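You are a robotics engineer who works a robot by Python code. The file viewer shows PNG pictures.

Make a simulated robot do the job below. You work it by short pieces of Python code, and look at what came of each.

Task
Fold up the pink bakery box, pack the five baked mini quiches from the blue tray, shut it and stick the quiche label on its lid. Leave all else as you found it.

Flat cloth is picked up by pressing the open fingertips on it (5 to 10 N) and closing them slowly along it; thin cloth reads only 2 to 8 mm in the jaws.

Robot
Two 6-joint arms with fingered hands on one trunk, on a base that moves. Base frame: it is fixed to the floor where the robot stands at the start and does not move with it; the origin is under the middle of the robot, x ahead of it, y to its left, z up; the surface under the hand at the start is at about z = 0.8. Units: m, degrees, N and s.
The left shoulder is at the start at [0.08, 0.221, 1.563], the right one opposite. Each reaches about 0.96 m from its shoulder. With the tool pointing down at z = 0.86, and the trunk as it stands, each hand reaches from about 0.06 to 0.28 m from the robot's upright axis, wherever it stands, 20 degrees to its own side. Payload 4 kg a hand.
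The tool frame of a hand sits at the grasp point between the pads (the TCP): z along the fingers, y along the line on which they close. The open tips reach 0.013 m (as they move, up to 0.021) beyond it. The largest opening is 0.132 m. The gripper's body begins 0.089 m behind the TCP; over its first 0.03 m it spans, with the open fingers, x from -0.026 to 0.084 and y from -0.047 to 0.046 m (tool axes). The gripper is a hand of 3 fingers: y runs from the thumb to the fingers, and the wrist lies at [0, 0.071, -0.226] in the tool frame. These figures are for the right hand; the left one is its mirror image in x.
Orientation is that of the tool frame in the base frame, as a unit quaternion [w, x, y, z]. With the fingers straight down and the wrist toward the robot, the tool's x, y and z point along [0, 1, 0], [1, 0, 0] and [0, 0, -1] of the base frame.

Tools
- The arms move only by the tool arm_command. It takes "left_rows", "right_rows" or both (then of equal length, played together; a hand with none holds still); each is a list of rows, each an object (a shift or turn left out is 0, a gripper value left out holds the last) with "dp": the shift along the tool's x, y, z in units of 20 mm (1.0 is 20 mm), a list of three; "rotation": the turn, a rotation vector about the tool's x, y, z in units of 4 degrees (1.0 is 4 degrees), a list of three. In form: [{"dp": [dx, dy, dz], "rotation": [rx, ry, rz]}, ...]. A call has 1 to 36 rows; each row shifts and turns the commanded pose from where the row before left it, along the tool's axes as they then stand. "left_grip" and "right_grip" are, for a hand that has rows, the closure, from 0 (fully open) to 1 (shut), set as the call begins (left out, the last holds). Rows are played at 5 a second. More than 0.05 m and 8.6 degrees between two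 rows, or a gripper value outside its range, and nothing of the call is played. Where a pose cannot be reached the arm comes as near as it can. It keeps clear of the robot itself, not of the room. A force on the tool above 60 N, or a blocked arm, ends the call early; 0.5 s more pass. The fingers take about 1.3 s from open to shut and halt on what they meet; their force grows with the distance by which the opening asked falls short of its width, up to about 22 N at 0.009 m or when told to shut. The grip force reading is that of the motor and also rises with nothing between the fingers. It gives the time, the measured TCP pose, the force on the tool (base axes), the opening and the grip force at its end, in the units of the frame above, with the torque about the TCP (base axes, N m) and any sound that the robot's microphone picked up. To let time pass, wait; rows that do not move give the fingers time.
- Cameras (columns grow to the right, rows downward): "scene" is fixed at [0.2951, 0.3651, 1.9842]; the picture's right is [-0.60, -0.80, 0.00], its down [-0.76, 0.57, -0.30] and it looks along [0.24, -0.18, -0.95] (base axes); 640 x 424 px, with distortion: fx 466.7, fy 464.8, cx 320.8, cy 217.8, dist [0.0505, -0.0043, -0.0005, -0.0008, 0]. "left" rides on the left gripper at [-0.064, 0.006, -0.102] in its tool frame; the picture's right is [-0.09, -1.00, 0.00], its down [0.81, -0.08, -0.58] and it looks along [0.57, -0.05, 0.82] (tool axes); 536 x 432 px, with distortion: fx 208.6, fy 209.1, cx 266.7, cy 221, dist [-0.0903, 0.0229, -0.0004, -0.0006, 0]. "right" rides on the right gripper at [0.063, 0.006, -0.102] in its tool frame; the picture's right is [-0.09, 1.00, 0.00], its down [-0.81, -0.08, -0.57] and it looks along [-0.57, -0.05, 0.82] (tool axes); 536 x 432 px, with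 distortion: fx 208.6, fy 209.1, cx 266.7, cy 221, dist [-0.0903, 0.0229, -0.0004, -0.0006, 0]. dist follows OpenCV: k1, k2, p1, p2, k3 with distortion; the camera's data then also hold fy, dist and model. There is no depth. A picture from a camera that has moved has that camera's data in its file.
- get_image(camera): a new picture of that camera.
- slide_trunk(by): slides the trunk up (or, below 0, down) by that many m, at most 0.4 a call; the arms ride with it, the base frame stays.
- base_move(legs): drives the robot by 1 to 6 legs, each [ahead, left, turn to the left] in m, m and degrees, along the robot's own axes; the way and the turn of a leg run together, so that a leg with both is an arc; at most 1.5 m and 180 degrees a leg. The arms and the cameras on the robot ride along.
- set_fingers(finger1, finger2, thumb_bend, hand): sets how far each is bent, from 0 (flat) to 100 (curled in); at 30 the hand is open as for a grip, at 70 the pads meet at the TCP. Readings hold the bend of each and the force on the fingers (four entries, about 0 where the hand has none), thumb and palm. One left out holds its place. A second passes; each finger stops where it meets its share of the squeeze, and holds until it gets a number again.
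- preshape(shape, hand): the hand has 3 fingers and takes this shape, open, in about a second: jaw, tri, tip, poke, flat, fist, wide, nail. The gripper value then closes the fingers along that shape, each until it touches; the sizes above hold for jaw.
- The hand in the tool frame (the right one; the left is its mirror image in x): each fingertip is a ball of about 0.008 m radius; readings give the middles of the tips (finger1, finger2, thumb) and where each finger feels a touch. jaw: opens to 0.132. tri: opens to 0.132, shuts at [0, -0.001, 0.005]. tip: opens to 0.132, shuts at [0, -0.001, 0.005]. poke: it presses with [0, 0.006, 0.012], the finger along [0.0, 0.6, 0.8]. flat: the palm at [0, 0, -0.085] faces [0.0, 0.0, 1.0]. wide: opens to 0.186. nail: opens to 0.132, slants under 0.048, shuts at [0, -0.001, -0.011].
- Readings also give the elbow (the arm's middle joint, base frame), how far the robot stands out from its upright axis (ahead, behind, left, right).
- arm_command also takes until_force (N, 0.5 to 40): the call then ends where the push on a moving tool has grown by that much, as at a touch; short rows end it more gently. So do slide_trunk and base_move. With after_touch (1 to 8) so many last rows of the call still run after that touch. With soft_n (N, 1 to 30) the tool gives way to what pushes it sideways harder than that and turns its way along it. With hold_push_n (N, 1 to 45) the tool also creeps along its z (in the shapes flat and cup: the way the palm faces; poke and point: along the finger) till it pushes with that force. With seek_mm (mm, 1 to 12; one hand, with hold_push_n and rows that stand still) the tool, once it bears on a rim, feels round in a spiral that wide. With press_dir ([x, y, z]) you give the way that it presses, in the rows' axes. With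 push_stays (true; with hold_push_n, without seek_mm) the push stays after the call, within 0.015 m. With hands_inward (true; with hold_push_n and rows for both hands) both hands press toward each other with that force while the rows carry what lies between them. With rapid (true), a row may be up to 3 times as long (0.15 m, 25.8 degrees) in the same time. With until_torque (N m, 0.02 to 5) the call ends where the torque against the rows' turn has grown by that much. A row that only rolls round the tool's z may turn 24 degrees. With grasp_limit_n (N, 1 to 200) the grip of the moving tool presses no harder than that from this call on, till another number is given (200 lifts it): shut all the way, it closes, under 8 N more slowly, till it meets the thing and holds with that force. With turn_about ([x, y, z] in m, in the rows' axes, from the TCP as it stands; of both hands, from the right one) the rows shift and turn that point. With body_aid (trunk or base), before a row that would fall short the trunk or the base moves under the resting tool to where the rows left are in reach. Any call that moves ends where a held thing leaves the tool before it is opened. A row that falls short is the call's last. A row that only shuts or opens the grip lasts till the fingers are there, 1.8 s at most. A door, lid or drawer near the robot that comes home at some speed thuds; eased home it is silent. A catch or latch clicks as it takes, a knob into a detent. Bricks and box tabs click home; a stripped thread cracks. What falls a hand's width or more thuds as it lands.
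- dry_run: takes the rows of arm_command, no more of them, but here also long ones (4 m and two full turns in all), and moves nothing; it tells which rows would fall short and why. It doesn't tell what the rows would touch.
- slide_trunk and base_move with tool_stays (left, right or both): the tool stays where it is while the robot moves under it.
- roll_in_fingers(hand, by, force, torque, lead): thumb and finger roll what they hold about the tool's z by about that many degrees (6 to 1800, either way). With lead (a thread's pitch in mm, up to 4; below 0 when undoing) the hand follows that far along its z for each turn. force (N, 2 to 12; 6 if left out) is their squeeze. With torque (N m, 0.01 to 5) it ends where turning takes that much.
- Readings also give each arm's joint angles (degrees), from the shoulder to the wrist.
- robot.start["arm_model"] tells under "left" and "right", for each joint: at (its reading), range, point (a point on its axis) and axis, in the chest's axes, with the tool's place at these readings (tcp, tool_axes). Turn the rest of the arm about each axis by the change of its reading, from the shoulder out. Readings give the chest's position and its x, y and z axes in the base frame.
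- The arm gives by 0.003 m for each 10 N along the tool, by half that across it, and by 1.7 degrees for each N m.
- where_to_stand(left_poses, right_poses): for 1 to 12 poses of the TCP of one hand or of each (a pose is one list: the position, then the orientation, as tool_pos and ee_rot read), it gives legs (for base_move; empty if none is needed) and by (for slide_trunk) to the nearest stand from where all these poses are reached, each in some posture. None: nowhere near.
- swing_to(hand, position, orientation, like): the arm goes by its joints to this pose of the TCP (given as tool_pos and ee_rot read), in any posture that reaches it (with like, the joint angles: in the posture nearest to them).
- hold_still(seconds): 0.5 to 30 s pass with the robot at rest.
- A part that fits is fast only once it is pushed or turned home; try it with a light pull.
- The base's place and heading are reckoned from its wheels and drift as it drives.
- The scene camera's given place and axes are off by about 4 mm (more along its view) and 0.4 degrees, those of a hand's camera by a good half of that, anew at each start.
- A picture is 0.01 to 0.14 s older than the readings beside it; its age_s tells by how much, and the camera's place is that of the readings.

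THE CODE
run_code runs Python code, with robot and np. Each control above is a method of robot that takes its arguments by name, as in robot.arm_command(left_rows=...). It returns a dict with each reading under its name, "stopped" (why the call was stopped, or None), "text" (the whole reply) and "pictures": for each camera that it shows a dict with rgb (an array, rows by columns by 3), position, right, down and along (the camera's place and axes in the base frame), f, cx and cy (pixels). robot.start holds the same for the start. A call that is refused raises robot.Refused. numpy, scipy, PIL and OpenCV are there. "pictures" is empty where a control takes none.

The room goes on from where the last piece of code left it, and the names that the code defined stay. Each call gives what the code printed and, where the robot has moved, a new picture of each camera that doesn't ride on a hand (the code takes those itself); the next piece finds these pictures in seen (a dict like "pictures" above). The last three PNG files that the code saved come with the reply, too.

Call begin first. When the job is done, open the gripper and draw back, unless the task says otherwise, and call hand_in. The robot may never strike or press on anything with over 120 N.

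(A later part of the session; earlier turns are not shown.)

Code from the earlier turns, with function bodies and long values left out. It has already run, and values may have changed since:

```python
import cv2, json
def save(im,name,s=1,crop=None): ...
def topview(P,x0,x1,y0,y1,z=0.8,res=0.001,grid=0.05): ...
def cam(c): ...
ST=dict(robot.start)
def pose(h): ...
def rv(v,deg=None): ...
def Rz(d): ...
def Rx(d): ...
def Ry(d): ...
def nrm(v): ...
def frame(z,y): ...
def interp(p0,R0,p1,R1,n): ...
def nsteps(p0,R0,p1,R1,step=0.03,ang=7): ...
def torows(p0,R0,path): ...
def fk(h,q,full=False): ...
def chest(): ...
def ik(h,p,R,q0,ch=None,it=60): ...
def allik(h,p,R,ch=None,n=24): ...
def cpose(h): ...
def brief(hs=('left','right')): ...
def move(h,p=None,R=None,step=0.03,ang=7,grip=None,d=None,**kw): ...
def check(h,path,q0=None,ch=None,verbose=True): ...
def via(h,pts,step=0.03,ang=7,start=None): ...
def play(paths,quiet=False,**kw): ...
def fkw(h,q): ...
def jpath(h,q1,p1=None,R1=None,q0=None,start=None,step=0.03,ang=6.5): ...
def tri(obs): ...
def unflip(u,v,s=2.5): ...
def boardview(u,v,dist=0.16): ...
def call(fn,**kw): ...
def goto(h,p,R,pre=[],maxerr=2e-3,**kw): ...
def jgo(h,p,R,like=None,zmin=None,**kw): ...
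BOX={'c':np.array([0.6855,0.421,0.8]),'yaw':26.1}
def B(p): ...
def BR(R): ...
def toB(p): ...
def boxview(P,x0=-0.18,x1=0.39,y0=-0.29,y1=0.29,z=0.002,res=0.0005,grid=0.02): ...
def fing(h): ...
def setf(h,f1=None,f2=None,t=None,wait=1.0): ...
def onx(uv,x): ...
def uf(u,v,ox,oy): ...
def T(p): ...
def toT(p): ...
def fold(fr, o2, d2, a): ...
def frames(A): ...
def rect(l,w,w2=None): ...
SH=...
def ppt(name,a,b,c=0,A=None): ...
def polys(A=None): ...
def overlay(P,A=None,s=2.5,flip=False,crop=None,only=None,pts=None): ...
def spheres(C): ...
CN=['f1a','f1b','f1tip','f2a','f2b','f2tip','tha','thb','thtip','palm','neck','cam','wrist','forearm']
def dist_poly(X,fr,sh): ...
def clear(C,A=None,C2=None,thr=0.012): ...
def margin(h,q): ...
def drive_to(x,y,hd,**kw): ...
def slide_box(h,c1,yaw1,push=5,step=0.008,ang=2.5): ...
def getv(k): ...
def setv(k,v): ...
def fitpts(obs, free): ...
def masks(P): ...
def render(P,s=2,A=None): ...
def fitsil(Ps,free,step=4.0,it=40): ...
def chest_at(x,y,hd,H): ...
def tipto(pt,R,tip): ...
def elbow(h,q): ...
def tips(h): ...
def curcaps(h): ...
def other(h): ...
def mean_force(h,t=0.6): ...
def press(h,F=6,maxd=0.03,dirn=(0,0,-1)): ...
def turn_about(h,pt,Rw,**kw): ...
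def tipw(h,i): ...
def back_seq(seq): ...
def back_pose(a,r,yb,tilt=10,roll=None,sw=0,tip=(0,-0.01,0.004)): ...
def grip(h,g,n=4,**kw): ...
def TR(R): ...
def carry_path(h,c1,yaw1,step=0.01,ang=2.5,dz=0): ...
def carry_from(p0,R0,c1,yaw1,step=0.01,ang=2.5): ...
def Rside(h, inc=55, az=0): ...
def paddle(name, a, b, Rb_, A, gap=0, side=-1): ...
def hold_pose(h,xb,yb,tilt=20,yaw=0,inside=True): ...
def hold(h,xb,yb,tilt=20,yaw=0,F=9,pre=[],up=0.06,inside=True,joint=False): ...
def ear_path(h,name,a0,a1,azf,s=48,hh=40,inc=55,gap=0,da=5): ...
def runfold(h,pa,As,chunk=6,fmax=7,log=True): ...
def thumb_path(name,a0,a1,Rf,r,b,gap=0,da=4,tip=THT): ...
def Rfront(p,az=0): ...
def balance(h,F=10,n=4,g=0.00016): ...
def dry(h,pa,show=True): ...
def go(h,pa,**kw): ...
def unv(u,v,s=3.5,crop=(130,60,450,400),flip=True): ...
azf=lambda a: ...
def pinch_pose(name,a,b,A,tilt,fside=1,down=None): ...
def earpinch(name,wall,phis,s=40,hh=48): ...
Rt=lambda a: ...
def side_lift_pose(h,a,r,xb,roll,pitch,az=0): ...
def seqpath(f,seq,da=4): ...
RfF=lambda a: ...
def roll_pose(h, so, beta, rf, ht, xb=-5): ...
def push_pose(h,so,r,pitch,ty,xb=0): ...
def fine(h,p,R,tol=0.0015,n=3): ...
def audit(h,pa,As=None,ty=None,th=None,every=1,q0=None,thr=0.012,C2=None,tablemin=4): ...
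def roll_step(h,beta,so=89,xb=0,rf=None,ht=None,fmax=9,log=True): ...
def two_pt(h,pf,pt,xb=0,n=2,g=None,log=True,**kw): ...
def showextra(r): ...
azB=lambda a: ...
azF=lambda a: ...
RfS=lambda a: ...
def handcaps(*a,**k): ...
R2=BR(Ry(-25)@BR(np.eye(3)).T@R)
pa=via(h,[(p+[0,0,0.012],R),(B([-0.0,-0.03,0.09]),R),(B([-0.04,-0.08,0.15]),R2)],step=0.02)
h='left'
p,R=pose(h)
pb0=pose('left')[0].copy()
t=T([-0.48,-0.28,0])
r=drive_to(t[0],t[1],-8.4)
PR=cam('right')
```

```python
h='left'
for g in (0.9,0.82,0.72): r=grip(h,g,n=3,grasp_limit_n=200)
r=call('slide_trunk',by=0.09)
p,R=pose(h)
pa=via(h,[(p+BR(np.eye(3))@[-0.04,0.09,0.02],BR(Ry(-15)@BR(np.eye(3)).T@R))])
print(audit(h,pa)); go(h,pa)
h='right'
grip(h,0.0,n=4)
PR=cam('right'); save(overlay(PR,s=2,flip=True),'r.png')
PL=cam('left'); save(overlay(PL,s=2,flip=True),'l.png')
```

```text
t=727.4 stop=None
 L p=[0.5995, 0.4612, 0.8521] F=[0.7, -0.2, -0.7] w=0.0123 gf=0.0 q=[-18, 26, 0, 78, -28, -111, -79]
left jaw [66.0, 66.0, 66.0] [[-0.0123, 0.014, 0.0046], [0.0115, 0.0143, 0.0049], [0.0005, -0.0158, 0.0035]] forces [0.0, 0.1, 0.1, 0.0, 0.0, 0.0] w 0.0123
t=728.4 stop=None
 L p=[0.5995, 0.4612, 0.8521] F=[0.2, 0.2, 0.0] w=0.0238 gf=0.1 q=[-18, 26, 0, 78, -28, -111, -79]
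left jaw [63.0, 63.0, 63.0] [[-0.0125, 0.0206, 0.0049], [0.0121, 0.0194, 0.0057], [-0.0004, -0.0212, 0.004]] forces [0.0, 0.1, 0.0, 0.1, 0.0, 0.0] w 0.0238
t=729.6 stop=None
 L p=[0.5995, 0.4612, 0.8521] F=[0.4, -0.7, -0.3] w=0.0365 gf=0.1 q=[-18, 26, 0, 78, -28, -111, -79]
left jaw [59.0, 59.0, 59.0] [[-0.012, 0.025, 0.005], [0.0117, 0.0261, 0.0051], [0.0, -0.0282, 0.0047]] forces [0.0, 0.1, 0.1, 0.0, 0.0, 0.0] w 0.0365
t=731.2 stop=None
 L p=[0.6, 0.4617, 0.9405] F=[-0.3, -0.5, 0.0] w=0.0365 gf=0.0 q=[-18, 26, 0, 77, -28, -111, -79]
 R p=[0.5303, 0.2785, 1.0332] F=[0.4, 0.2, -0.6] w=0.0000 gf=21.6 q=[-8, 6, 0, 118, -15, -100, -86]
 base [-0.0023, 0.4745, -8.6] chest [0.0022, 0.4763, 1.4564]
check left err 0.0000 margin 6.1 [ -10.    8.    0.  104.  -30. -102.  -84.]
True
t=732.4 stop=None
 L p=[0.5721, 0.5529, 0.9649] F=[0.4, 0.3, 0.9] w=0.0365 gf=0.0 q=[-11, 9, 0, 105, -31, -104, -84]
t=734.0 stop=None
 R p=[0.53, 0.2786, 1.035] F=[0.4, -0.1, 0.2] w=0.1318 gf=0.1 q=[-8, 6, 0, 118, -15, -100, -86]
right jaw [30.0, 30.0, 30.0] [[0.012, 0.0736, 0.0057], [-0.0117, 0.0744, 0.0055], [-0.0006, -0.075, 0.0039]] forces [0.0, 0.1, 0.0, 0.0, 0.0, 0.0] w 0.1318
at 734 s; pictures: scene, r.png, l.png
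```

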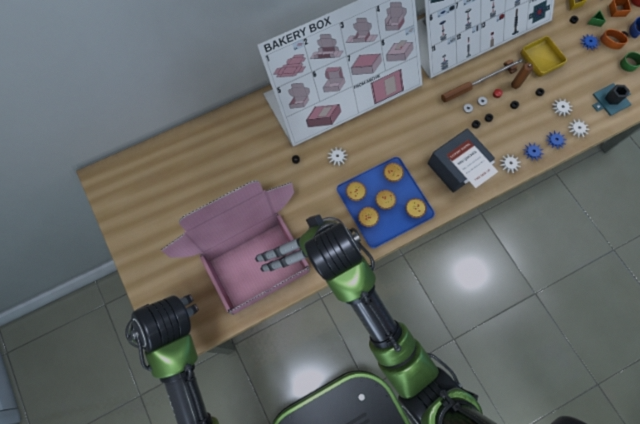

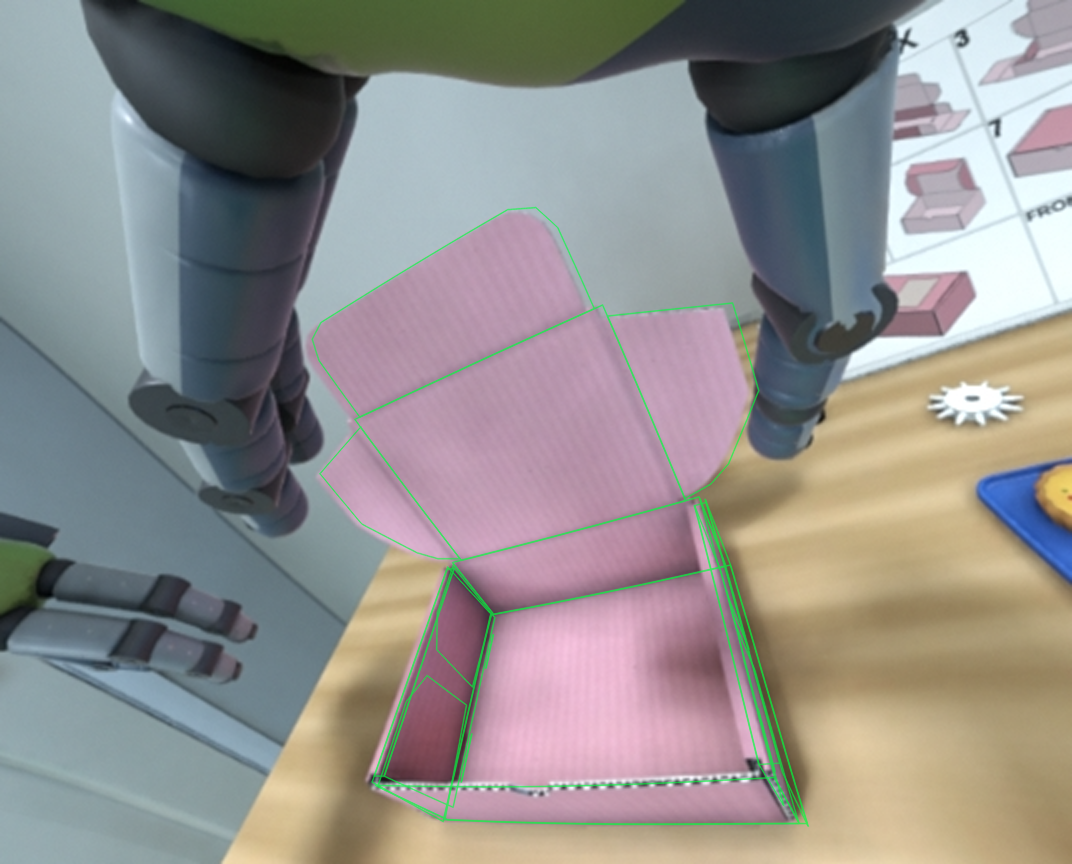

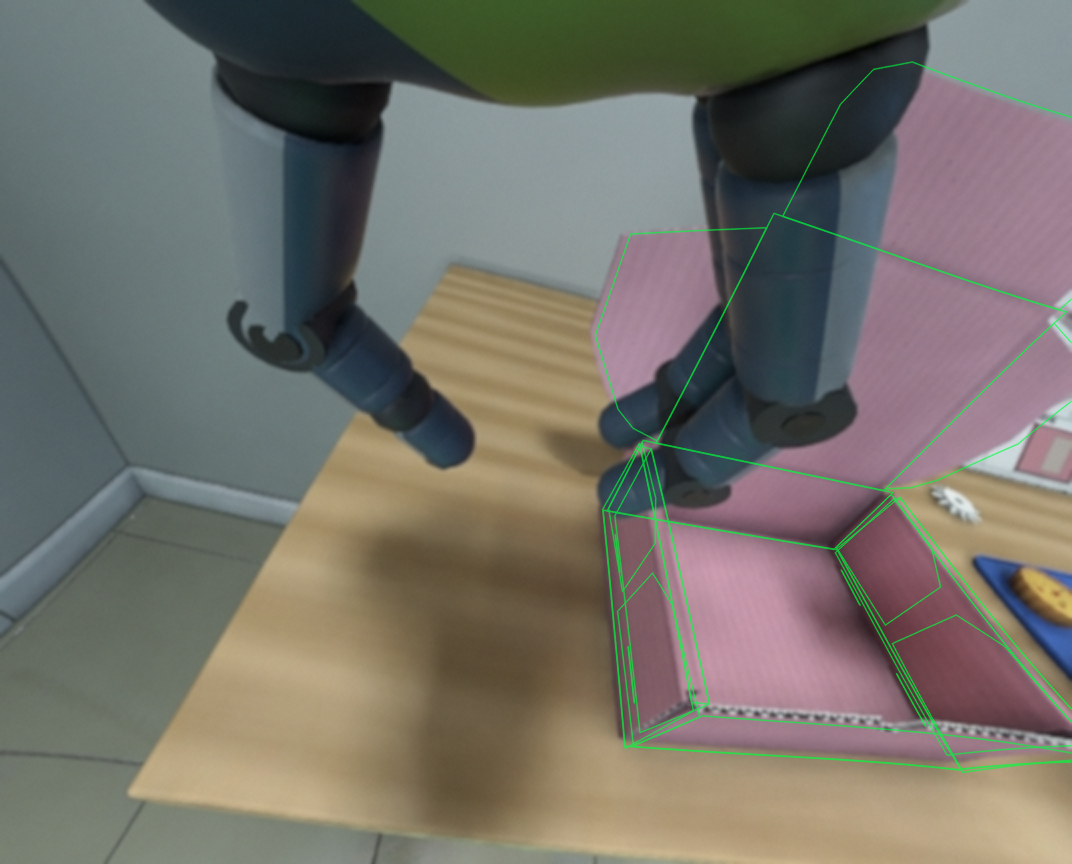

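```python
BOX['c']=BOX['c']+np.array([0.0005,0.004,0])
print(CN); print(SH)
h='right'
RDn=Rz(-8.6)@frame([0,0,-1],[0,1,0])
pa=via(h,[([0.50,0.15,1.0],Rz(-8.6)@Ry(-5)@frame([0,0,-1],[0,1,0])),([0.53,-0.02,0.95],RDn)])
print(audit(h,pa)); print(dry(h,pa))
```

```text
['f1a', 'f1b', 'f1tip', 'f2a', 'f2b', 'f2tip', 'tha', 'thb', 'thtip', 'palm', 'neck', 'cam', 'wrist', 'forearm']
{'base': [(-77, -110), (77, -110), (77, 110), (-77, 110)], 'F': [(0, -106.5), (73, -106.5), (73, 106.5), (0, 106.5)], 'Bk': [(0, -106.5), (73, -106.5), (73, 106.5), (0, 106.5)], 'lid': [(0, -97), (150, -97), (150, 97), (0, 97)], 'tk': [(0, -92), (48, -92), (62, -86), (68, -72), (68, 72), (62, 86), (48, 92), (0, 92)], 'eFL': [(0, 3), (71, 3), (71, 55), (48, 68), (0, 71)], 'eBL': [(0, 3), (71, 3), (71, 55), (48, 68), (0, 71)], 'dL': [(0, 2), (20, 8), (35, 20), (65, 65), (65, 122), (0, 143)], 'SL': [(0, -78), (73, -78), (73, 78), (0, 78)], 'pL': [(0, -75), (8, -75), (8, 75), (0, 75)], 'iL': [(0, -75), (70, -71), (70, 71), (0, 75)], 'eFR': [(0, 3), (71, 3), (71, 55), (48, 68), (0, 71)], 'eBR': [(0, 3), (71, 3), (71, 55), (48, 68), (0, 71)], 'dR': [(0, 2), (20, 8), (35, 20), (65, 65), (65, 122), (0, 143)], 'SR': [(0, -78), (73, -78), (73, 78), (0, 78)], 'pR': [(0, -75), (8, -75), (8, 75), (0, 75)], 'iR': [(0, -75), (70, -71), (70, 71), (0, 75)]}
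check right err 0.0000 margin 4.8 [  13.   25.    0.   78.  -39.  -92. -108.]
True
True
at 734 s; pictures: scene
```

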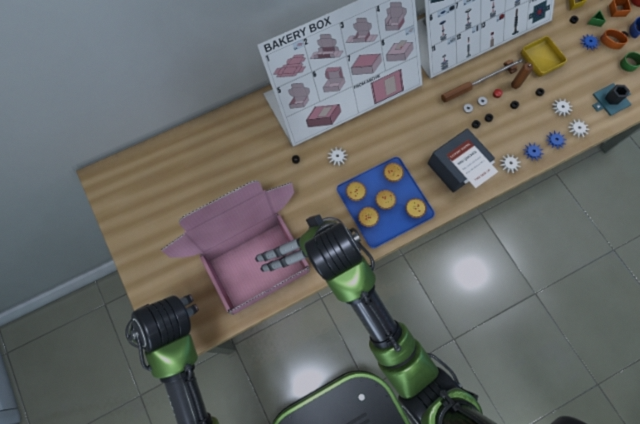

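```python
go(h,pa)
Q1=cam('right'); save(np.ascontiguousarray(Q1['rgb'][::-1,::-1]),'r1.png',2)
pa=via(h,[([0.44,-0.0,0.90],Rz(-8.6)@Ry(-8)@frame([0,0,-1],[0,1,0]))])
print(audit(h,pa)); go(h,pa)
Q2=cam('right'); save(np.ascontiguousarray(Q2['rgb'][::-1,::-1]),'r2.png',2)
```

```text
t=737.0 stop=None
 R p=[0.5282, -0.0227, 0.9506] F=[-0.7, -0.5, -0.6] w=0.1318 gf=0.0 q=[13, 24, 0, 80, -39, -93, -109]
check right err 0.0000 margin 24.3 [  16.    5.    0.   97.  -36.  -84. -105.]
True
t=738.3 stop=None
 R p=[0.4411, 0.0039, 0.8972] F=[-0.4, -0.3, -0.4] w=0.1318 gf=0.1 q=[16, 5, 0, 98, -36, -84, -105]
at 738 s; pictures: scene, r1.png, r2.png
```

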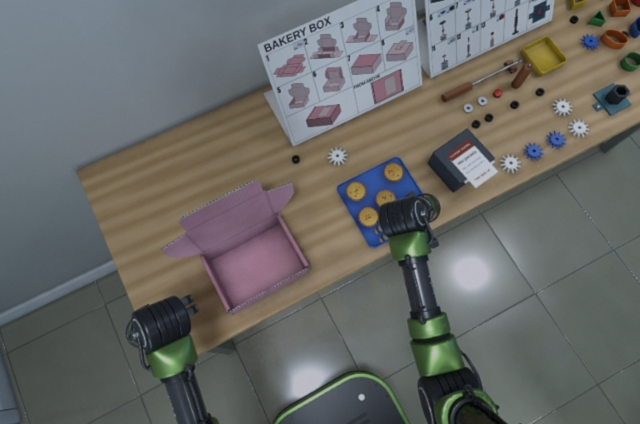

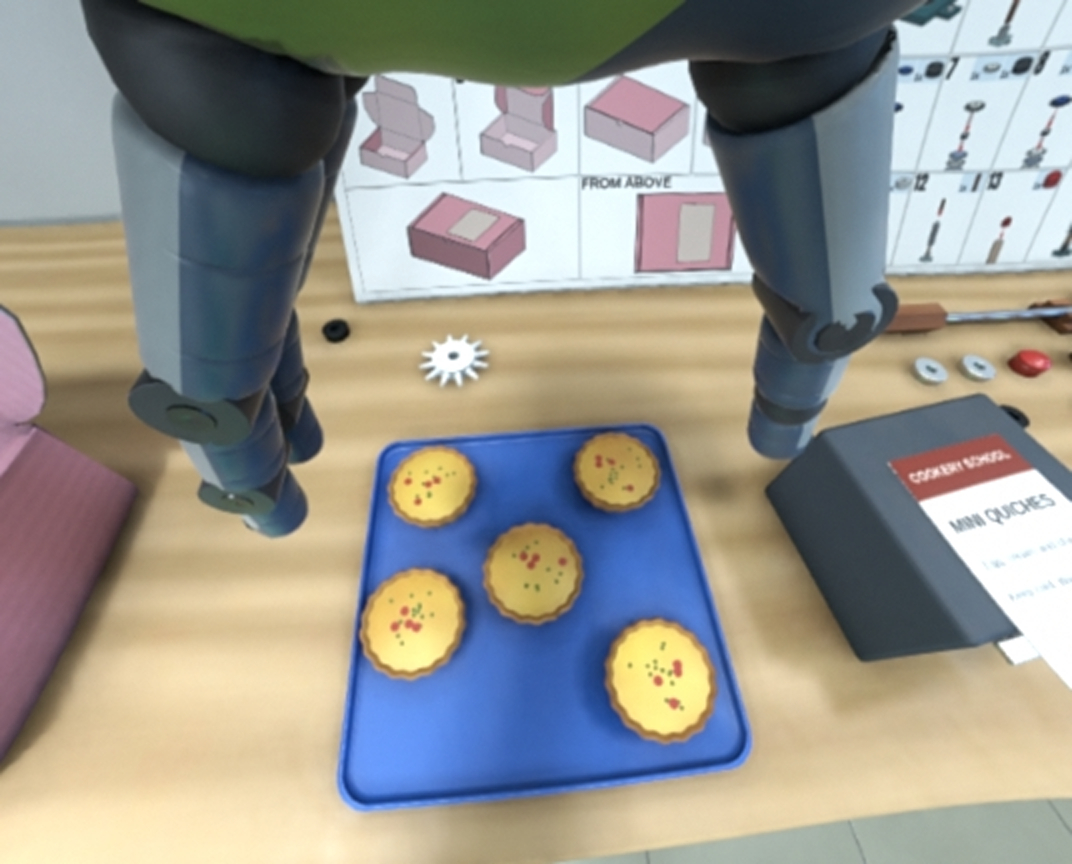

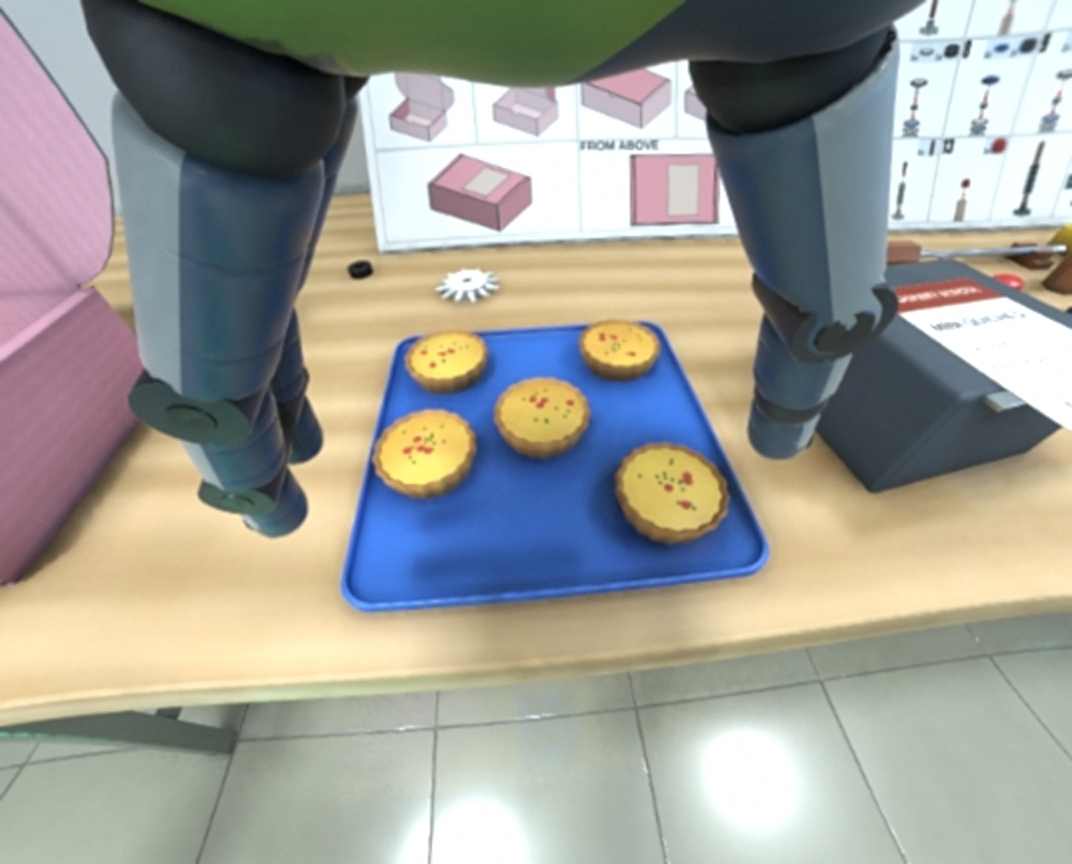

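```python
def uf(u,v,s=2): return np.array([535-((u+.5)/s-.5),431-((v+.5)/s-.5)])
```

```text
at 738 s; pictures: none, as the robot has not moved
```

```python
a=[(433,484),(617,470),(533,571),(413,621),(661,679)]
b=[(446,355),(620,344),(542,411),(425,448),(672,488)]
QP=[]
for u,v in zip(a,b):
    X,e=tri([(Q1,uf(*u)),(Q2,uf(*v))]); QP.append(X); print(X,np.round(e,4))
print('tomato')
for u,v in [((674,703),(685,505)),((563,561),(570,403)),((629,488),(628,355)),((418,501),(435,364))]:
    print(tri([(Q1,uf(*u)),(Q2,uf(*v))]))
print('tray')
for u,v in [((346,802),(349,604)),((744,757),(763,563)),((384,446),(402,342)),((659,428),(657,325))]:
    print(tri([(Q1,uf(*u)),(Q2,uf(*v))]))
print('gear',tri([(Q1,uf(454,355)),(Q2,uf(467,279))]))
print('disp',tri([(Q1,uf(862,660)),(Q2,uf(873,491))]))
save(topview(Q1,0.40,0.68,-0.17,0.12,z=0.822,res=0.0003,grid=0.02),'t1.png')
save(topview(Q2,0.40,0.68,-0.17,0.12,z=0.822,res=0.0003,grid=0.02),'t2.png')
```

```text
[0.5939 0.028  0.8218] [0.0008 0.0008]
[ 0.5754 -0.086   0.8219] [0.0003 0.0003]
[ 0.5281 -0.0199  0.8214] [0. 0.]
[0.5178 0.047  0.8209] [0.0003 0.0003]
[ 0.4615 -0.0678  0.8211] [0.0004 0.0004]
tomato
(array([ 0.4506, -0.0694,  0.822 ]), [9.813754345176654e-05, 9.8137543451715e-05])
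(array([ 0.5291, -0.0369,  0.8226]), [0.00013803778331842576, 0.00013803778331835935])
(array([ 0.5619, -0.0874,  0.8227]), [0.0009040346308152697, 0.0009040346308152924])
(array([0.5829, 0.0366, 0.8248]), [0.00023753171009095094, 0.00023753171009095958])
tray
(array([0.4487, 0.0892, 0.8057]), [0.00043342150017528473, 0.000433421500175307])
(array([ 0.4193, -0.0971,  0.8082]), [0.0005866381225149174, 0.0005866381225149464])
(array([0.6399, 0.0604, 0.8065]), [0.0002963003801543971, 0.0002963003801543128])
(array([ 0.6052, -0.1304,  0.8102]), [8.562617241807752e-05, 8.562617241802061e-05])
gear (array([0.7065, 0.0011, 0.8148]), [0.0006005512975988198, 0.0006005512975988101])
disp (array([ 0.4386, -0.1819,  0.8059]), [0.0006489715576729668, 0.0006489715576729595])
at 738 s; pictures: t1.png, t2.png
```

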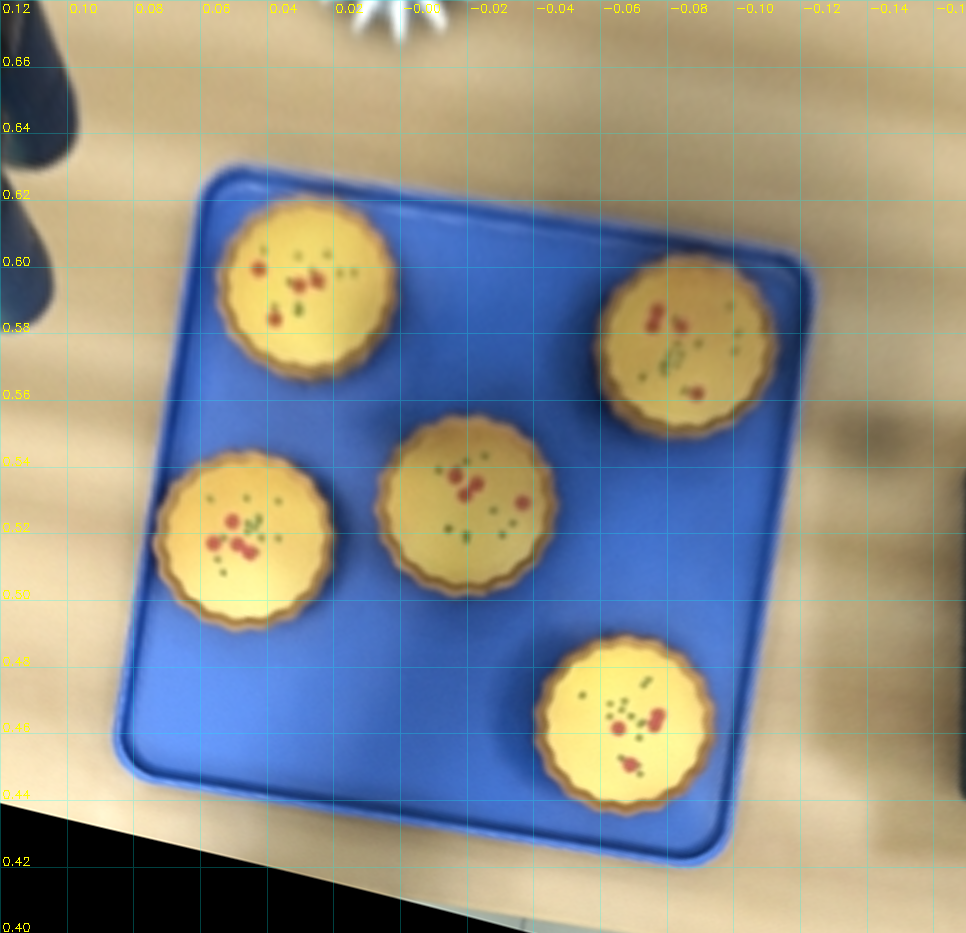

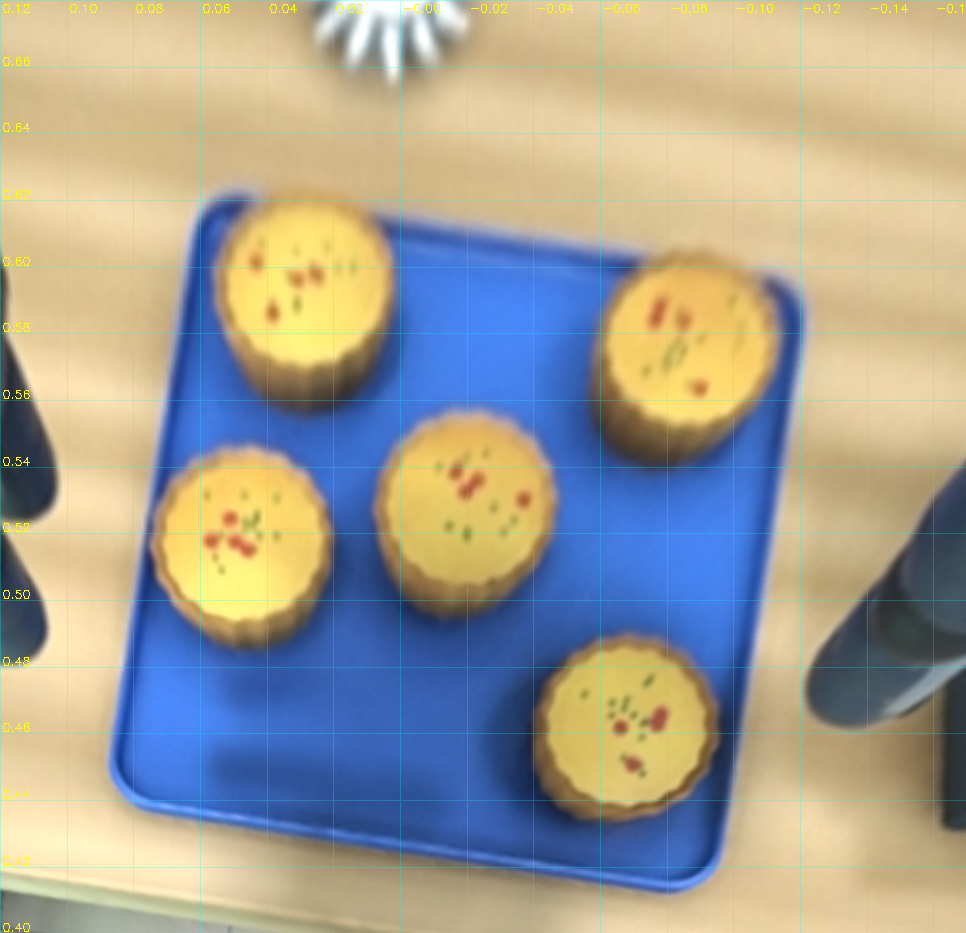

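```python
QP={'A':np.array([0.594,0.028]),'B':np.array([0.576,-0.0855]),'C':np.array([0.528,-0.020]),'D':np.array([0.518,0.047]),'E':np.array([0.4627,-0.0675])}
def Rq(yaw,pitch=0): return Rz(BOX['yaw']+yaw)@Ry(-pitch)@frame([0,0,-1],[0,1,0])
def qclear(C,others,ztop=0.822):
    X,Rr,I=spheres(C); m=1
    for o in others:
        dr=np.maximum(0,np.linalg.norm(X[:,:2]-o[:2],axis=1)-0.027); dz=np.maximum(0,X[:,2]-ztop)
        m=min(m,(np.hypot(dr,dz)-Rr).min())
    return m
def placecheck(pos,others,yaws,ty=0.038):
    for yw in yaws:
        p=B([pos[0]/1000,pos[1]/1000,0.021]); R=Rq(yw)
        m=999;w=None
        for dz in (0,0.02,0.05,0.09):
            C=handcaps('right',p+[0,0,dz],R,ty); c=clear(C,thr=0.05); c={k:v for k,v in c.items() if k not in('base','table')}
            k=min(c,key=lambda k:c[k][1]) if c else None
            if k and c[k][1]<m: m=c[k][1]; w=(k,c[k][0])
        qc=qclear(handcaps('right',p,R,ty),[B([o[0]/1000,o[1]/1000,0]) for o in others])
        q,e=ik('right',p,R,[0,20,0,80,-20,-100,-100-yw]); q2,e2=ik('right',p+[0,0,0.1],R,q)
        print(pos,'yaw',yw,'wall',m,w,'quiche %.0f'%(qc*1000),'ik %.3f %.3f'%(e,e2),np.round(q),np.round(q2))
placecheck((-12,-58),[],(0,30,45,60,75,90))
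placecheck((-12,58),[],(0,30,45,60,75,90,105))
placecheck((-12,0),[(-12,58),(-12,-58)],(45,60,75,90))
placecheck((38,-38),[(-12,58),(-12,-58),(-12,0)],(-15,0,15))
placecheck((38,38),[(-12,58),(-12,-58),(-12,0),(38,-38)],(-15,0,15,30))
```

```text
(-12, -58) yaw 0 wall -12 ('pR', 'tha') quiche 1000 ik 0.000 0.000 [-22.  29.   0.  49. -37. -94. -67.] [ -22.   27.    0.   71.  -40. -109.  -79.]
(-12, -58) yaw 30 wall -8 ('iR', 'tha') quiche 1000 ik 0.000 0.000 [-22.  22.   0.  62. -40. -79. -93.] [ -22.   20.    0.   80.  -40.  -93. -104.]
(-12, -58) yaw 45 wall -1 ('iR', 'tha') quiche 1000 ik 0.000 0.000 [ -21.   18.    0.   67.  -38.  -71. -106.] [ -21.   18.    0.   85.  -36.  -84. -117.]
(-12, -58) yaw 60 wall 8 ('iR', 'tha') quiche 1000 ik 0.000 0.000 [ -20.   16.    0.   71.  -33.  -62. -121.] [ -20.   15.    0.   88.  -30.  -76. -131.]
(-12, -58) yaw 75 wall 7 ('F', 'f1a') quiche 1000 ik 0.000 0.000 [ -19.   13.    0.   74.  -25.  -55. -139.] [ -19.   13.    0.   91.  -22.  -70. -146.]
(-12, -58) yaw 90 wall 9 ('F', 'f1a') quiche 1000 ik 0.000 0.000 [ -16.   12.    0.   75.  -13.  -49. -160.] [ -16.   12.    0.   92.  -11.  -66. -164.]
(-12, 58) yaw 0 wall -12 ('pL', 'f1a') quiche 1000 ik 0.004 0.000 [-32.  48.   0.  16. -33. -87. -50.] [ -32.   37.    0.   54.  -36. -110.  -66.]
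(-12, 58) yaw 30 wall -12 ('pL', 'f2a') quiche 1000 ik 0.000 0.000 [-33.  34.   0.  42. -41. -81. -79.] [-33.  29.   0.  66. -40. -96. -92.]
(-12, 58) yaw 45 wall -10 ('iL', 'f2a') quiche 1000 ik 0.000 0.000 [-33.  29.   0.  50. -41. -73. -93.] [ -33.   26.    0.   72.  -39.  -88. -105.]
(-12, 58) yaw 60 wall -2 ('iL', 'f2a') quiche 1000 ik 0.000 0.000 [ -32.   25.    0.   57.  -38.  -65. -107.] [ -32.   23.    0.   76.  -35.  -80. -119.]
(-12, 58) yaw 75 wall 7 ('F', 'f1a') quiche 1000 ik 0.000 0.000 [ -31.   22.    0.   61.  -33.  -57. -123.] [ -31.   21.    0.   80.  -29.  -72. -133.]
(-12, 58) yaw 90 wall 9 ('F', 'f1a') quiche 1000 ik 0.000 0.000 [ -29.   20.    0.   64.  -23.  -50. -142.] [ -29.   19.    0.   83.  -19.  -66. -150.]
(-12, 58) yaw 105 wall 7 ('F', 'f2a') quiche 1000 ik 0.000 0.000 [ -27.   19.    0.   66.  -10.  -46. -164.] [ -27.   18.    0.   84.   -8.  -63. -168.]
(-12, 0) yaw 45 wall 14 ('F', 'f1a') quiche -6 ik 0.000 0.000 [ -28.   23.    0.   60.  -40.  -73. -100.] [ -28.   21.    0.   79.  -38.  -86. -111.]
(-12, 0) yaw 60 wall 9 ('F', 'f1a') quiche 4 ik 0.000 0.000 [ -27.   20.    0.   65.  -36.  -64. -114.] [ -27.   19.    0.   83.  -33.  -78. -125.]
(-12, 0) yaw 75 wall 7 ('F', 'f1a') quiche 15 ik 0.000 0.000 [ -25.   17.    0.   69.  -29.  -56. -131.] [ -25.   16.    0.   86.  -25.  -71. -140.]
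(-12, 0) yaw 90 wall 9 ('F', 'f1a') quiche 25 ik 0.000 0.000 [ -23.   15.    0.   71.  -18.  -50. -151.] [ -23.   15.    0.   88.  -15.  -66. -156.]
(38, -38) yaw -15 wall -20 ('tk', 'wrist') quiche 9 ik 0.022 0.759 [-21.  55.   0.   2. -31. -84. -44.] [ -21.   62.    0.   25.  -89. -115.  165.]
(38, -38) yaw 0 wall -2 ('tk', 'wrist') quiche 3 ik 0.007 0.624 [-22.  53.   0.   4. -38. -77. -54.] [-15.  63.   0.  19. -33. -98. 172.]
(38, -38) yaw 15 wall 4 ('lid', 'neck') quiche -6 ik 0.000 0.000 [-22.  40.   0.  30. -41. -79. -73.] [-22.  33.   0.  60. -40. -96. -87.]
(38, 38) yaw -15 wall -18 ('tk', 'wrist') quiche 5 ik 0.047 0.018 [-27.  55.   0.   6. -28. -89. -41.] [-27.  64.   0.   2. -29. -93. -43.]
(38, 38) yaw 0 wall 0 ('tk', 'wrist') quiche 2 ik 0.036 0.725 [-28.  53.   0.   8. -34. -83. -52.] [ -29.   75.    0.    2.  -79. -115.  172.]
(38, 38) yaw 15 wall 4 ('lid', 'neck') quiche -3 ik 0.021 0.621 [-29.  53.   0.   6. -40. -74. -61.] [-23.  59.   0.  29. -34. -97. 172.]
(38, 38) yaw 30 wall 4 ('lid', 'neck') quiche -8 ik 0.002 0.552 [-29.  49.   0.  12. -44. -67. -72.] [-25.  65.   0.   9. -39. -69. 172.]
at 738 s; pictures: none, as the robot has not moved
```

```python
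h='left'; p,R=pose(h)
pa=via(h,[(p+Rz(-8.6)@[-0.03,0.14,0.04],Rz(10)@R)]); print(audit(h,pa)); go(h,pa)
h='right'; p,R=pose(h)
pa=via(h,[([0.48,0.02,0.94],R)]); go(h,pa)
t=T([-0.435,-0.34,0]); r=drive_to(t[0],t[1],-8.6)
RIM=np.array([[0.4465,0.092],[0.4165,-0.099],[0.608,-0.132],[0.642,0.062]])
RP=np.concatenate([np.linspace(RIM[i],RIM[(i+1)%4],100) for i in range(4)]); RP=np.c_[RP,np.full(len(RP),0.807)]
def pickcheck(k,rest,yaws):
    for yw in yaws:
        p=np.r_[QP[k],0.821]; C=handcaps('right',p,Rq(yw),0.040); X,Rr,I=spheres(C)
        rim=(np.linalg.norm(X[:,None]-RP[None],axis=2)-Rr[:,None]).min()-0.002
        q,e=ik('right',p,Rq(yw),[0,20,0,80,-20,-100,-100-yw])
        print(k,yw,'quiche %.0f rim %.0f'%(qclear(C,[QP[o] for o in rest])*1000,rim*1000),'%.3f'%e,np.round(q))
for k,rest in (('E','ABCD'),('D','ABC'),('C','AB'),('A','B'),('B','')): pickcheck(k,rest,(-30,-15,0,15,30,45,60))
```

```text
check left err 0.0000 margin 9.1 [   7.    7.    0.  114.  -30. -106.  -94.]
True
t=740.0 stop=None
 L p=[0.5621, 0.6984, 1.0031] F=[-0.9, -0.6, -0.1] w=0.0365 gf=0.1 q=[8, 6, 0, 115, -29, -106, -94]
t=741.0 stop=None
 R p=[0.4799, 0.0218, 0.9416] F=[-0.1, 0.1, 0.3] w=0.1318 gf=0.1 q=[12, 10, 0, 98, -37, -91, -105]
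t=742.9 stop=None
 L p=[0.5927, 0.6425, 1.0033] F=[0.0, -0.7, -0.2] w=0.0365 gf=0.1 q=[7, 6, 0, 115, -30, -106, -94]
 R p=[0.5097, -0.034, 0.943] F=[0.1, -0.2, 0.8] w=0.1318 gf=0.1 q=[12, 10, 0, 98, -37, -91, -105]
 base [0.0302, 0.4222, -8.4] chest [0.0319, 0.4252, 1.4555]
E -30 quiche 3 rim 1 0.000 [ 17.  16.   0.  70. -39. -95. -78.]
E -15 quiche 6 rim 0 0.000 [ 17.  13.   0.  75. -40. -86. -91.]
E 0 quiche 14 rim 0 0.000 [  17.   10.    0.   79.  -39.  -77. -103.]
E 15 quiche 24 rim 0 0.000 [  18.    7.    0.   82.  -35.  -68. -117.]
E 30 quiche 35 rim 1 0.000 [  20.    5.    0.   85.  -28.  -60. -133.]
E 45 quiche 46 rim 1 0.000 [  22.    3.    0.   87.  -17.  -53. -152.]
E 60 quiche 44 rim 0 0.014 [  25.    3.    0.   87.   -4.  -50. -172.]
D -30 quiche 14 rim 1 0.000 [   2.   19.    0.   66.  -36. -103.  -66.]
D -15 quiche 4 rim 0 0.000 [  1.  16.   0.  70. -39. -95. -78.]
D 0 quiche -4 rim 2 0.000 [  1.  13.   0.  75. -40. -87. -90.]
D 15 quiche -8 rim 0 0.000 [   1.   10.    0.   79.  -39.  -78. -103.]
D 30 quiche -5 rim 2 0.000 [   2.    7.    0.   82.  -35.  -69. -117.]
D 45 quiche 3 rim 0 0.000 [   4.    5.    0.   85.  -28.  -60. -133.]
D 60 quiche 9 rim 1 0.000 [   6.    3.    0.   87.  -18.  -54. -152.]
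C -30 quiche 4 rim 48 0.000 [  9.  24.   0.  58. -38. -97. -70.]
C -15 quiche 7 rim 48 0.000 [  9.  21.   0.  64. -40. -89. -82.]
C 0 quiche 15 rim 48 0.000 [  9.  17.   0.  69. -40. -81. -95.]
C 15 quiche 15 rim 47 0.000 [   9.   14.    0.   73.  -38.  -72. -108.]
C 30 quiche 8 rim 49 0.000 [  11.   12.    0.   76.  -33.  -63. -123.]
C 45 quiche 6 rim 51 0.000 [  12.   10.    0.   79.  -24.  -56. -141.]
C 60 quiche 9 rim 48 0.000 [  15.    8.    0.   80.  -12.  -50. -161.]
A -30 quiche 46 rim 0 0.000 [  2.  37.   0.  36. -35. -93. -59.]
A -15 quiche 41 rim 0 0.000 [  2.  32.   0.  45. -39. -88. -73.]
A 0 quiche 39 rim 0 0.000 [  2.  28.   0.  52. -41. -81. -86.]
A 15 quiche 42 rim 0 0.000 [  2.  24.   0.  59. -40. -73. -99.]
A 30 quiche 48 rim 0 0.000 [   3.   21.    0.   64.  -36.  -64. -114.]
A 45 quiche 57 rim 1 0.000 [   4.   18.    0.   67.  -29.  -56. -130.]
A 60 quiche 67 rim 2 0.000 [   6.   16.    0.   70.  -19.  -50. -150.]
B -30 quiche 1000 rim 1 0.000 [ 14.  44.   0.  22. -39. -82. -64.]
B -15 quiche 1000 rim 0 0.000 [ 13.  36.   0.  38. -41. -78. -79.]
B 0 quiche 1000 rim 0 0.000 [ 14.  31.   0.  47. -41. -71. -93.]
B 15 quiche 1000 rim 0 0.000 [  14.   27.    0.   53.  -38.  -63. -108.]
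B 30 quiche 1000 rim 2 0.000 [  16.   24.    0.   58.  -32.  -56. -125.]
B 45 quiche 1000 rim 4 0.000 [  17.   22.    0.   62.  -22.  -49. -144.]
B 60 quiche 1000 rim 1 0.000 [  19.   21.    0.   63.   -9.  -45. -166.]
at 743 s; pictures: scene
```

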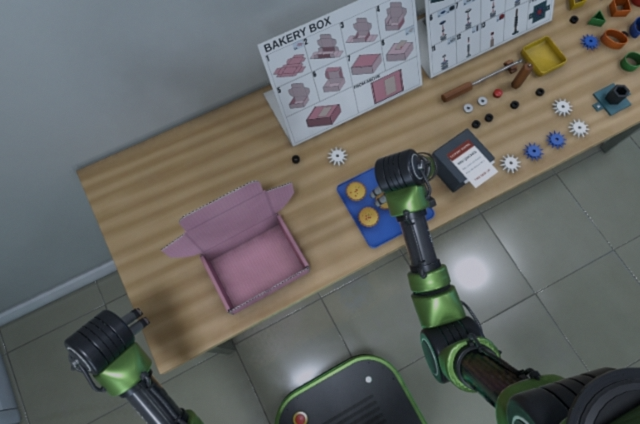

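```python
def findq(P,c0,z=0.822,rad=0.027,win=0.012,res=0.0003):
    S=0.05; im=topview(P,c0[0]-S,c0[0]+S,c0[1]-S,c0[1]+S,z=z,res=res,grid=0).astype(np.float32)
    f=cv2.GaussianBlur((im[...,1]-im[...,2])/(im.sum(2)+30),(0,0),1.5)
    from scipy.ndimage import map_coordinates as mc
    cp=np.array(P['position'])[:2]; d=np.array(c0[:2])-cp; a0=np.arctan2(d[1],d[0]); an=a0+np.radians(np.linspace(-115,115,70)); u=np.c_[np.cos(an),np.sin(an)]
    def samp(X): return mc(f,[(c0[0]+S-X[:,0])/res,(c0[1]+S-X[:,1])/res],order=1,mode='nearest')
    best=None
    for dx in np.arange(-win,win,0.0005):
        for dy in np.arange(-win,win,0.0005):
            c=np.array(c0[:2])+[dx,dy]; s=(samp(c+u*(rad-0.0012))-samp(c+u*(rad+0.0012))).mean()
            if best is None or s>best[0]: best=(s,c)
    c=best[1]; v=im.astype(np.uint8).copy(); cv2.circle(v,(int((c0[1]+S-c[1])/res),int((c0[0]+S-c[0])/res)),int(rad/res),(0,255,0),1)
    return c,best[0],v
def hover(k,yw,z=0.875):
    h='right'; R=Rq(yw); p=np.r_[QP[k],z]
    pa=via(h,[(p+[0,0,0.03],R),(p,R)]); 
    if not audit(h,pa): raise RuntimeError('ik')
    go(h,pa,right_grip=0.5,grasp_limit_n=200); fine(h,p,R)
    P=cam('right'); c,s,v=findq(P,QP[k]); print(k,QP[k],'->',c,'score %.3f'%s); QP[k]=c
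    return P,v
P,v=hover('E',30)
save(np.ascontiguousarray(P['rgb'][::-1,::-1]),'r1.png',2); save(v,'t1.png',2); fing('right')
```

```text
check right err 0.0000 margin 27.9 [  20.    5.    0.   94.  -26.  -68. -138.]
t=744.6 stop=None
 R p=[0.4623, -0.0695, 0.8717] F=[0.3, 0.5, 0.2] w=0.0601 gf=0.1 q=[20, 4, 0, 95, -26, -68, -138]
 fine err [-0.9  0.5  0.8]
E [ 0.4627 -0.0675] -> [ 0.4612 -0.0675] score 0.228
right jaw [50.0, 50.0, 50.0] [[0.0117, 0.0413, 0.0045], [-0.0122, 0.0398, 0.0053], [0.0002, -0.0416, 0.004]] forces [0.1, 0.0, 0.1, 0.1, 0.0, 0.0] w 0.0656
at 746 s; pictures: scene, r1.png, t1.png
```

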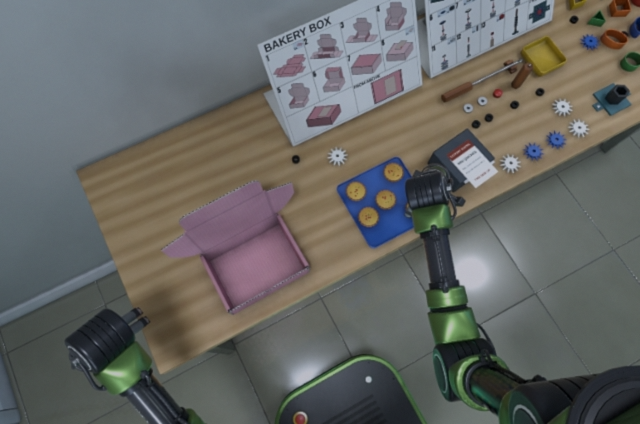

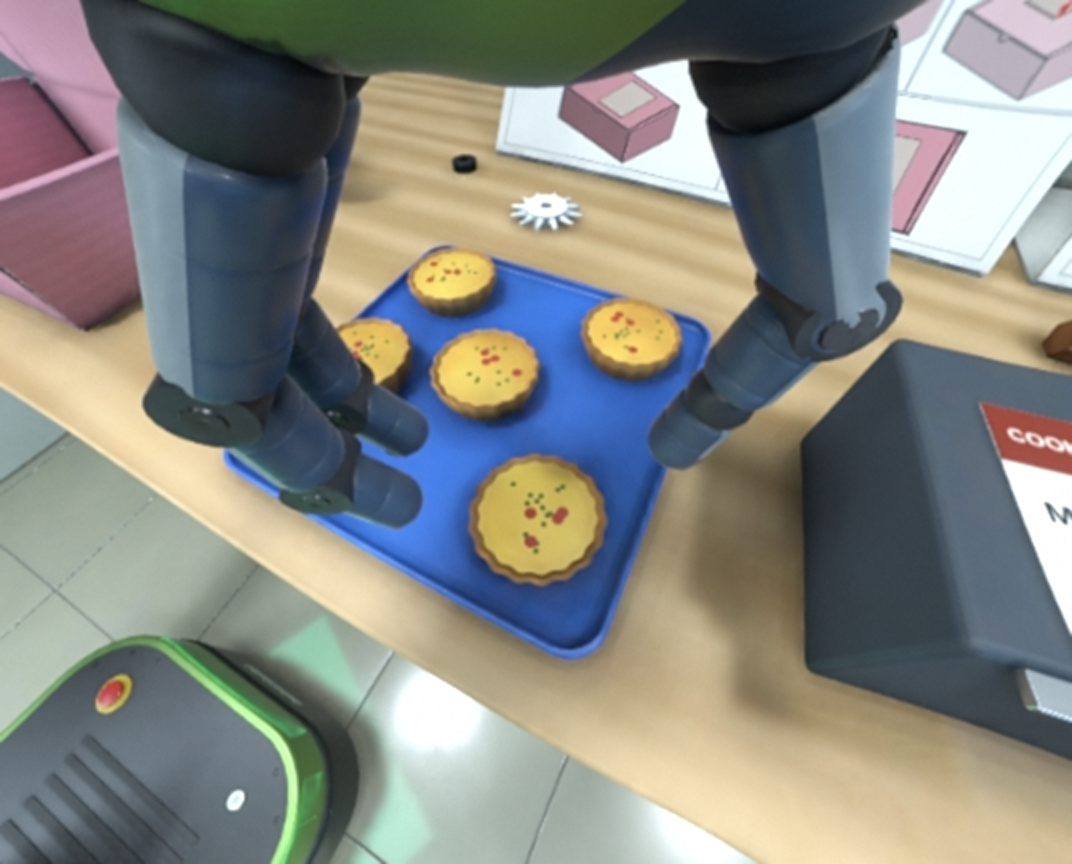

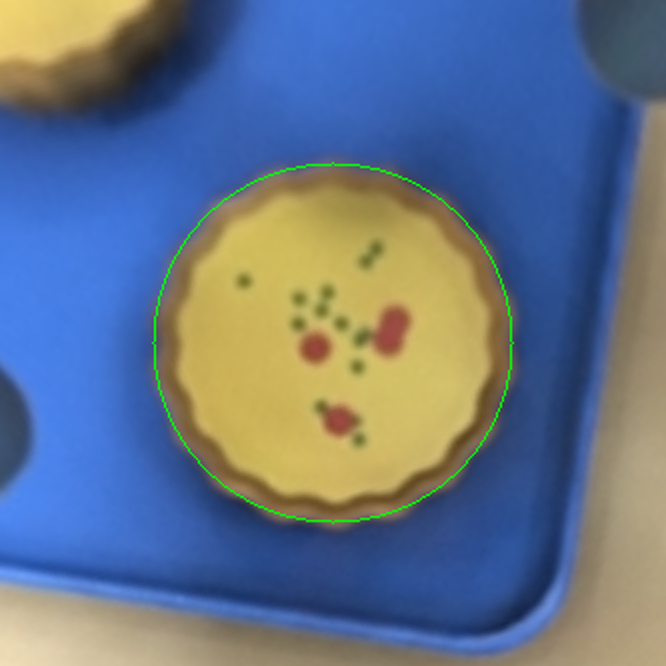

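```python
def pick(k,yw,z=0.8215,F=4):
    h='right'; R=Rq(yw); p=np.r_[QP[k],z]-R[:,1]*0.0005
    play({h:via(h,[(p+[0,0,0.022],R)],step=0.015)},quiet=True); fine(h,p+[0,0,0.022],R)
    r=play({h:via(h,[(p,R)],step=0.004)},until_force=2.5)
    if r['stopped']: raise RuntimeError('touched')
    r=grip(h,0.8,n=12,grasp_limit_n=F)
    return r
r=pick('E',30)
P=cam('right'); save(np.ascontiguousarray(P['rgb'][::-1,::-1]),'r1.png',2)
```

```text
fine err [-1.6 -0.1 -1. ]
t=750.6 stop=None
 R p=[0.462, -0.0664, 0.823] F=[0.2, -0.3, -0.3] w=0.0656 gf=0.2 q=[20, 4, 0, 86, -28, -60, -134]
t=753.5 stop=None
 R p=[0.4618, -0.0664, 0.8227] F=[-0.4, -0.1, 0.1] w=0.0492 gf=4.1 q=[20, 4, 0, 86, -28, -60, -134]
right jaw [55.0, 55.0, 55.0] [[0.0117, 0.0321, 0.0046], [-0.0116, 0.034, 0.0056], [-0.0002, -0.0331, 0.0044]] forces [1.8, 2.2, 0.0, 0.0, 3.9, 0.1] w 0.0492
at 754 s; pictures: scene, r1.png
```

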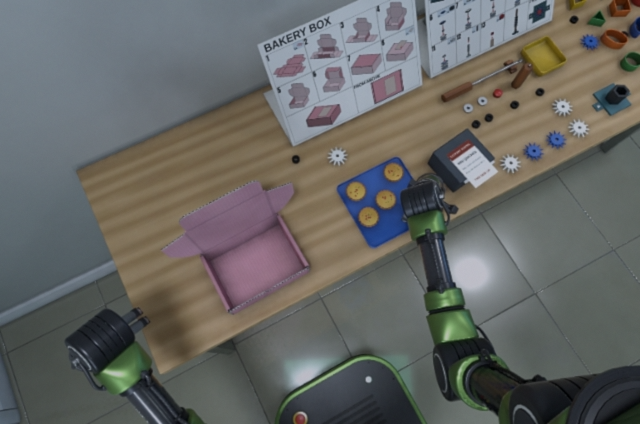

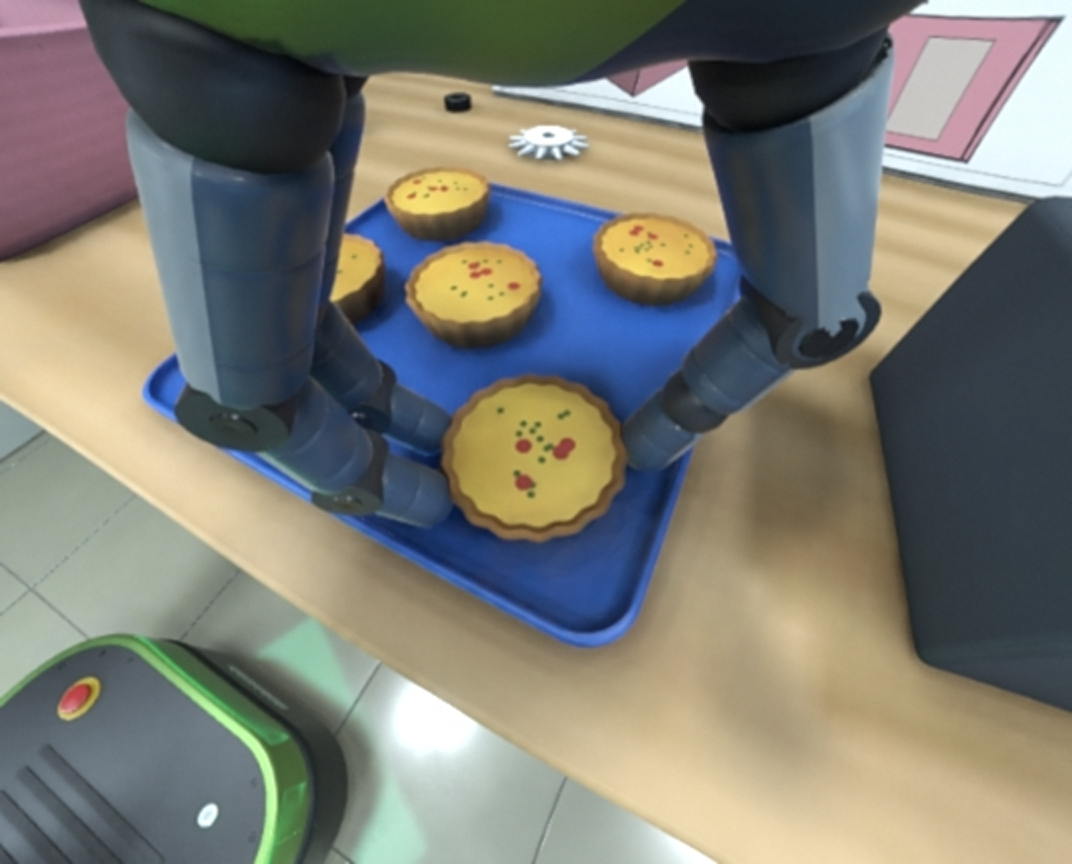

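```python
def carry(pos,yw,pitch=0,zc=0.925):
    h='right'; p,R=pose(h); R2=Rq(yw,pitch); pb=B([pos[0]/1000,pos[1]/1000,0]); pb[2]=zc
    pa=via(h,[(p+[0,0,0.02],R)],step=0.007)
    pa+=via(h,[(np.r_[p[:2],zc],R),(pb,R2)],step=0.025,ang=6,start=pa[-1])
    if not audit(h,pa): raise RuntimeError('ik')
    r=go(h,pa); 
    if r['stopped']: raise RuntimeError('stopped')
    fing(h); return cam('right')
P=carry((-12,55),85)
save(overlay(P,s=2,flip=True),'r1.png')
```

```text
check right err 0.0001 margin 30.8 [ -37.   18.    0.   84.  -26.  -72. -138.]
t=759.5 stop=None
 R p=[0.578, 0.4126, 0.924] F=[-0.2, 0.0, -0.8] w=0.0489 gf=4.4 q=[-37, 18, 0, 86, -26, -73, -138]
right jaw [55.0, 55.0, 55.0] [[0.0117, 0.0321, 0.0046], [-0.0116, 0.034, 0.0056], [-0.0002, -0.0331, 0.0044]] forces [1.8, 2.1, 0.0, 0.0, 3.8, 0.2] w 0.0489
at 760 s; pictures: scene, r1.png
```

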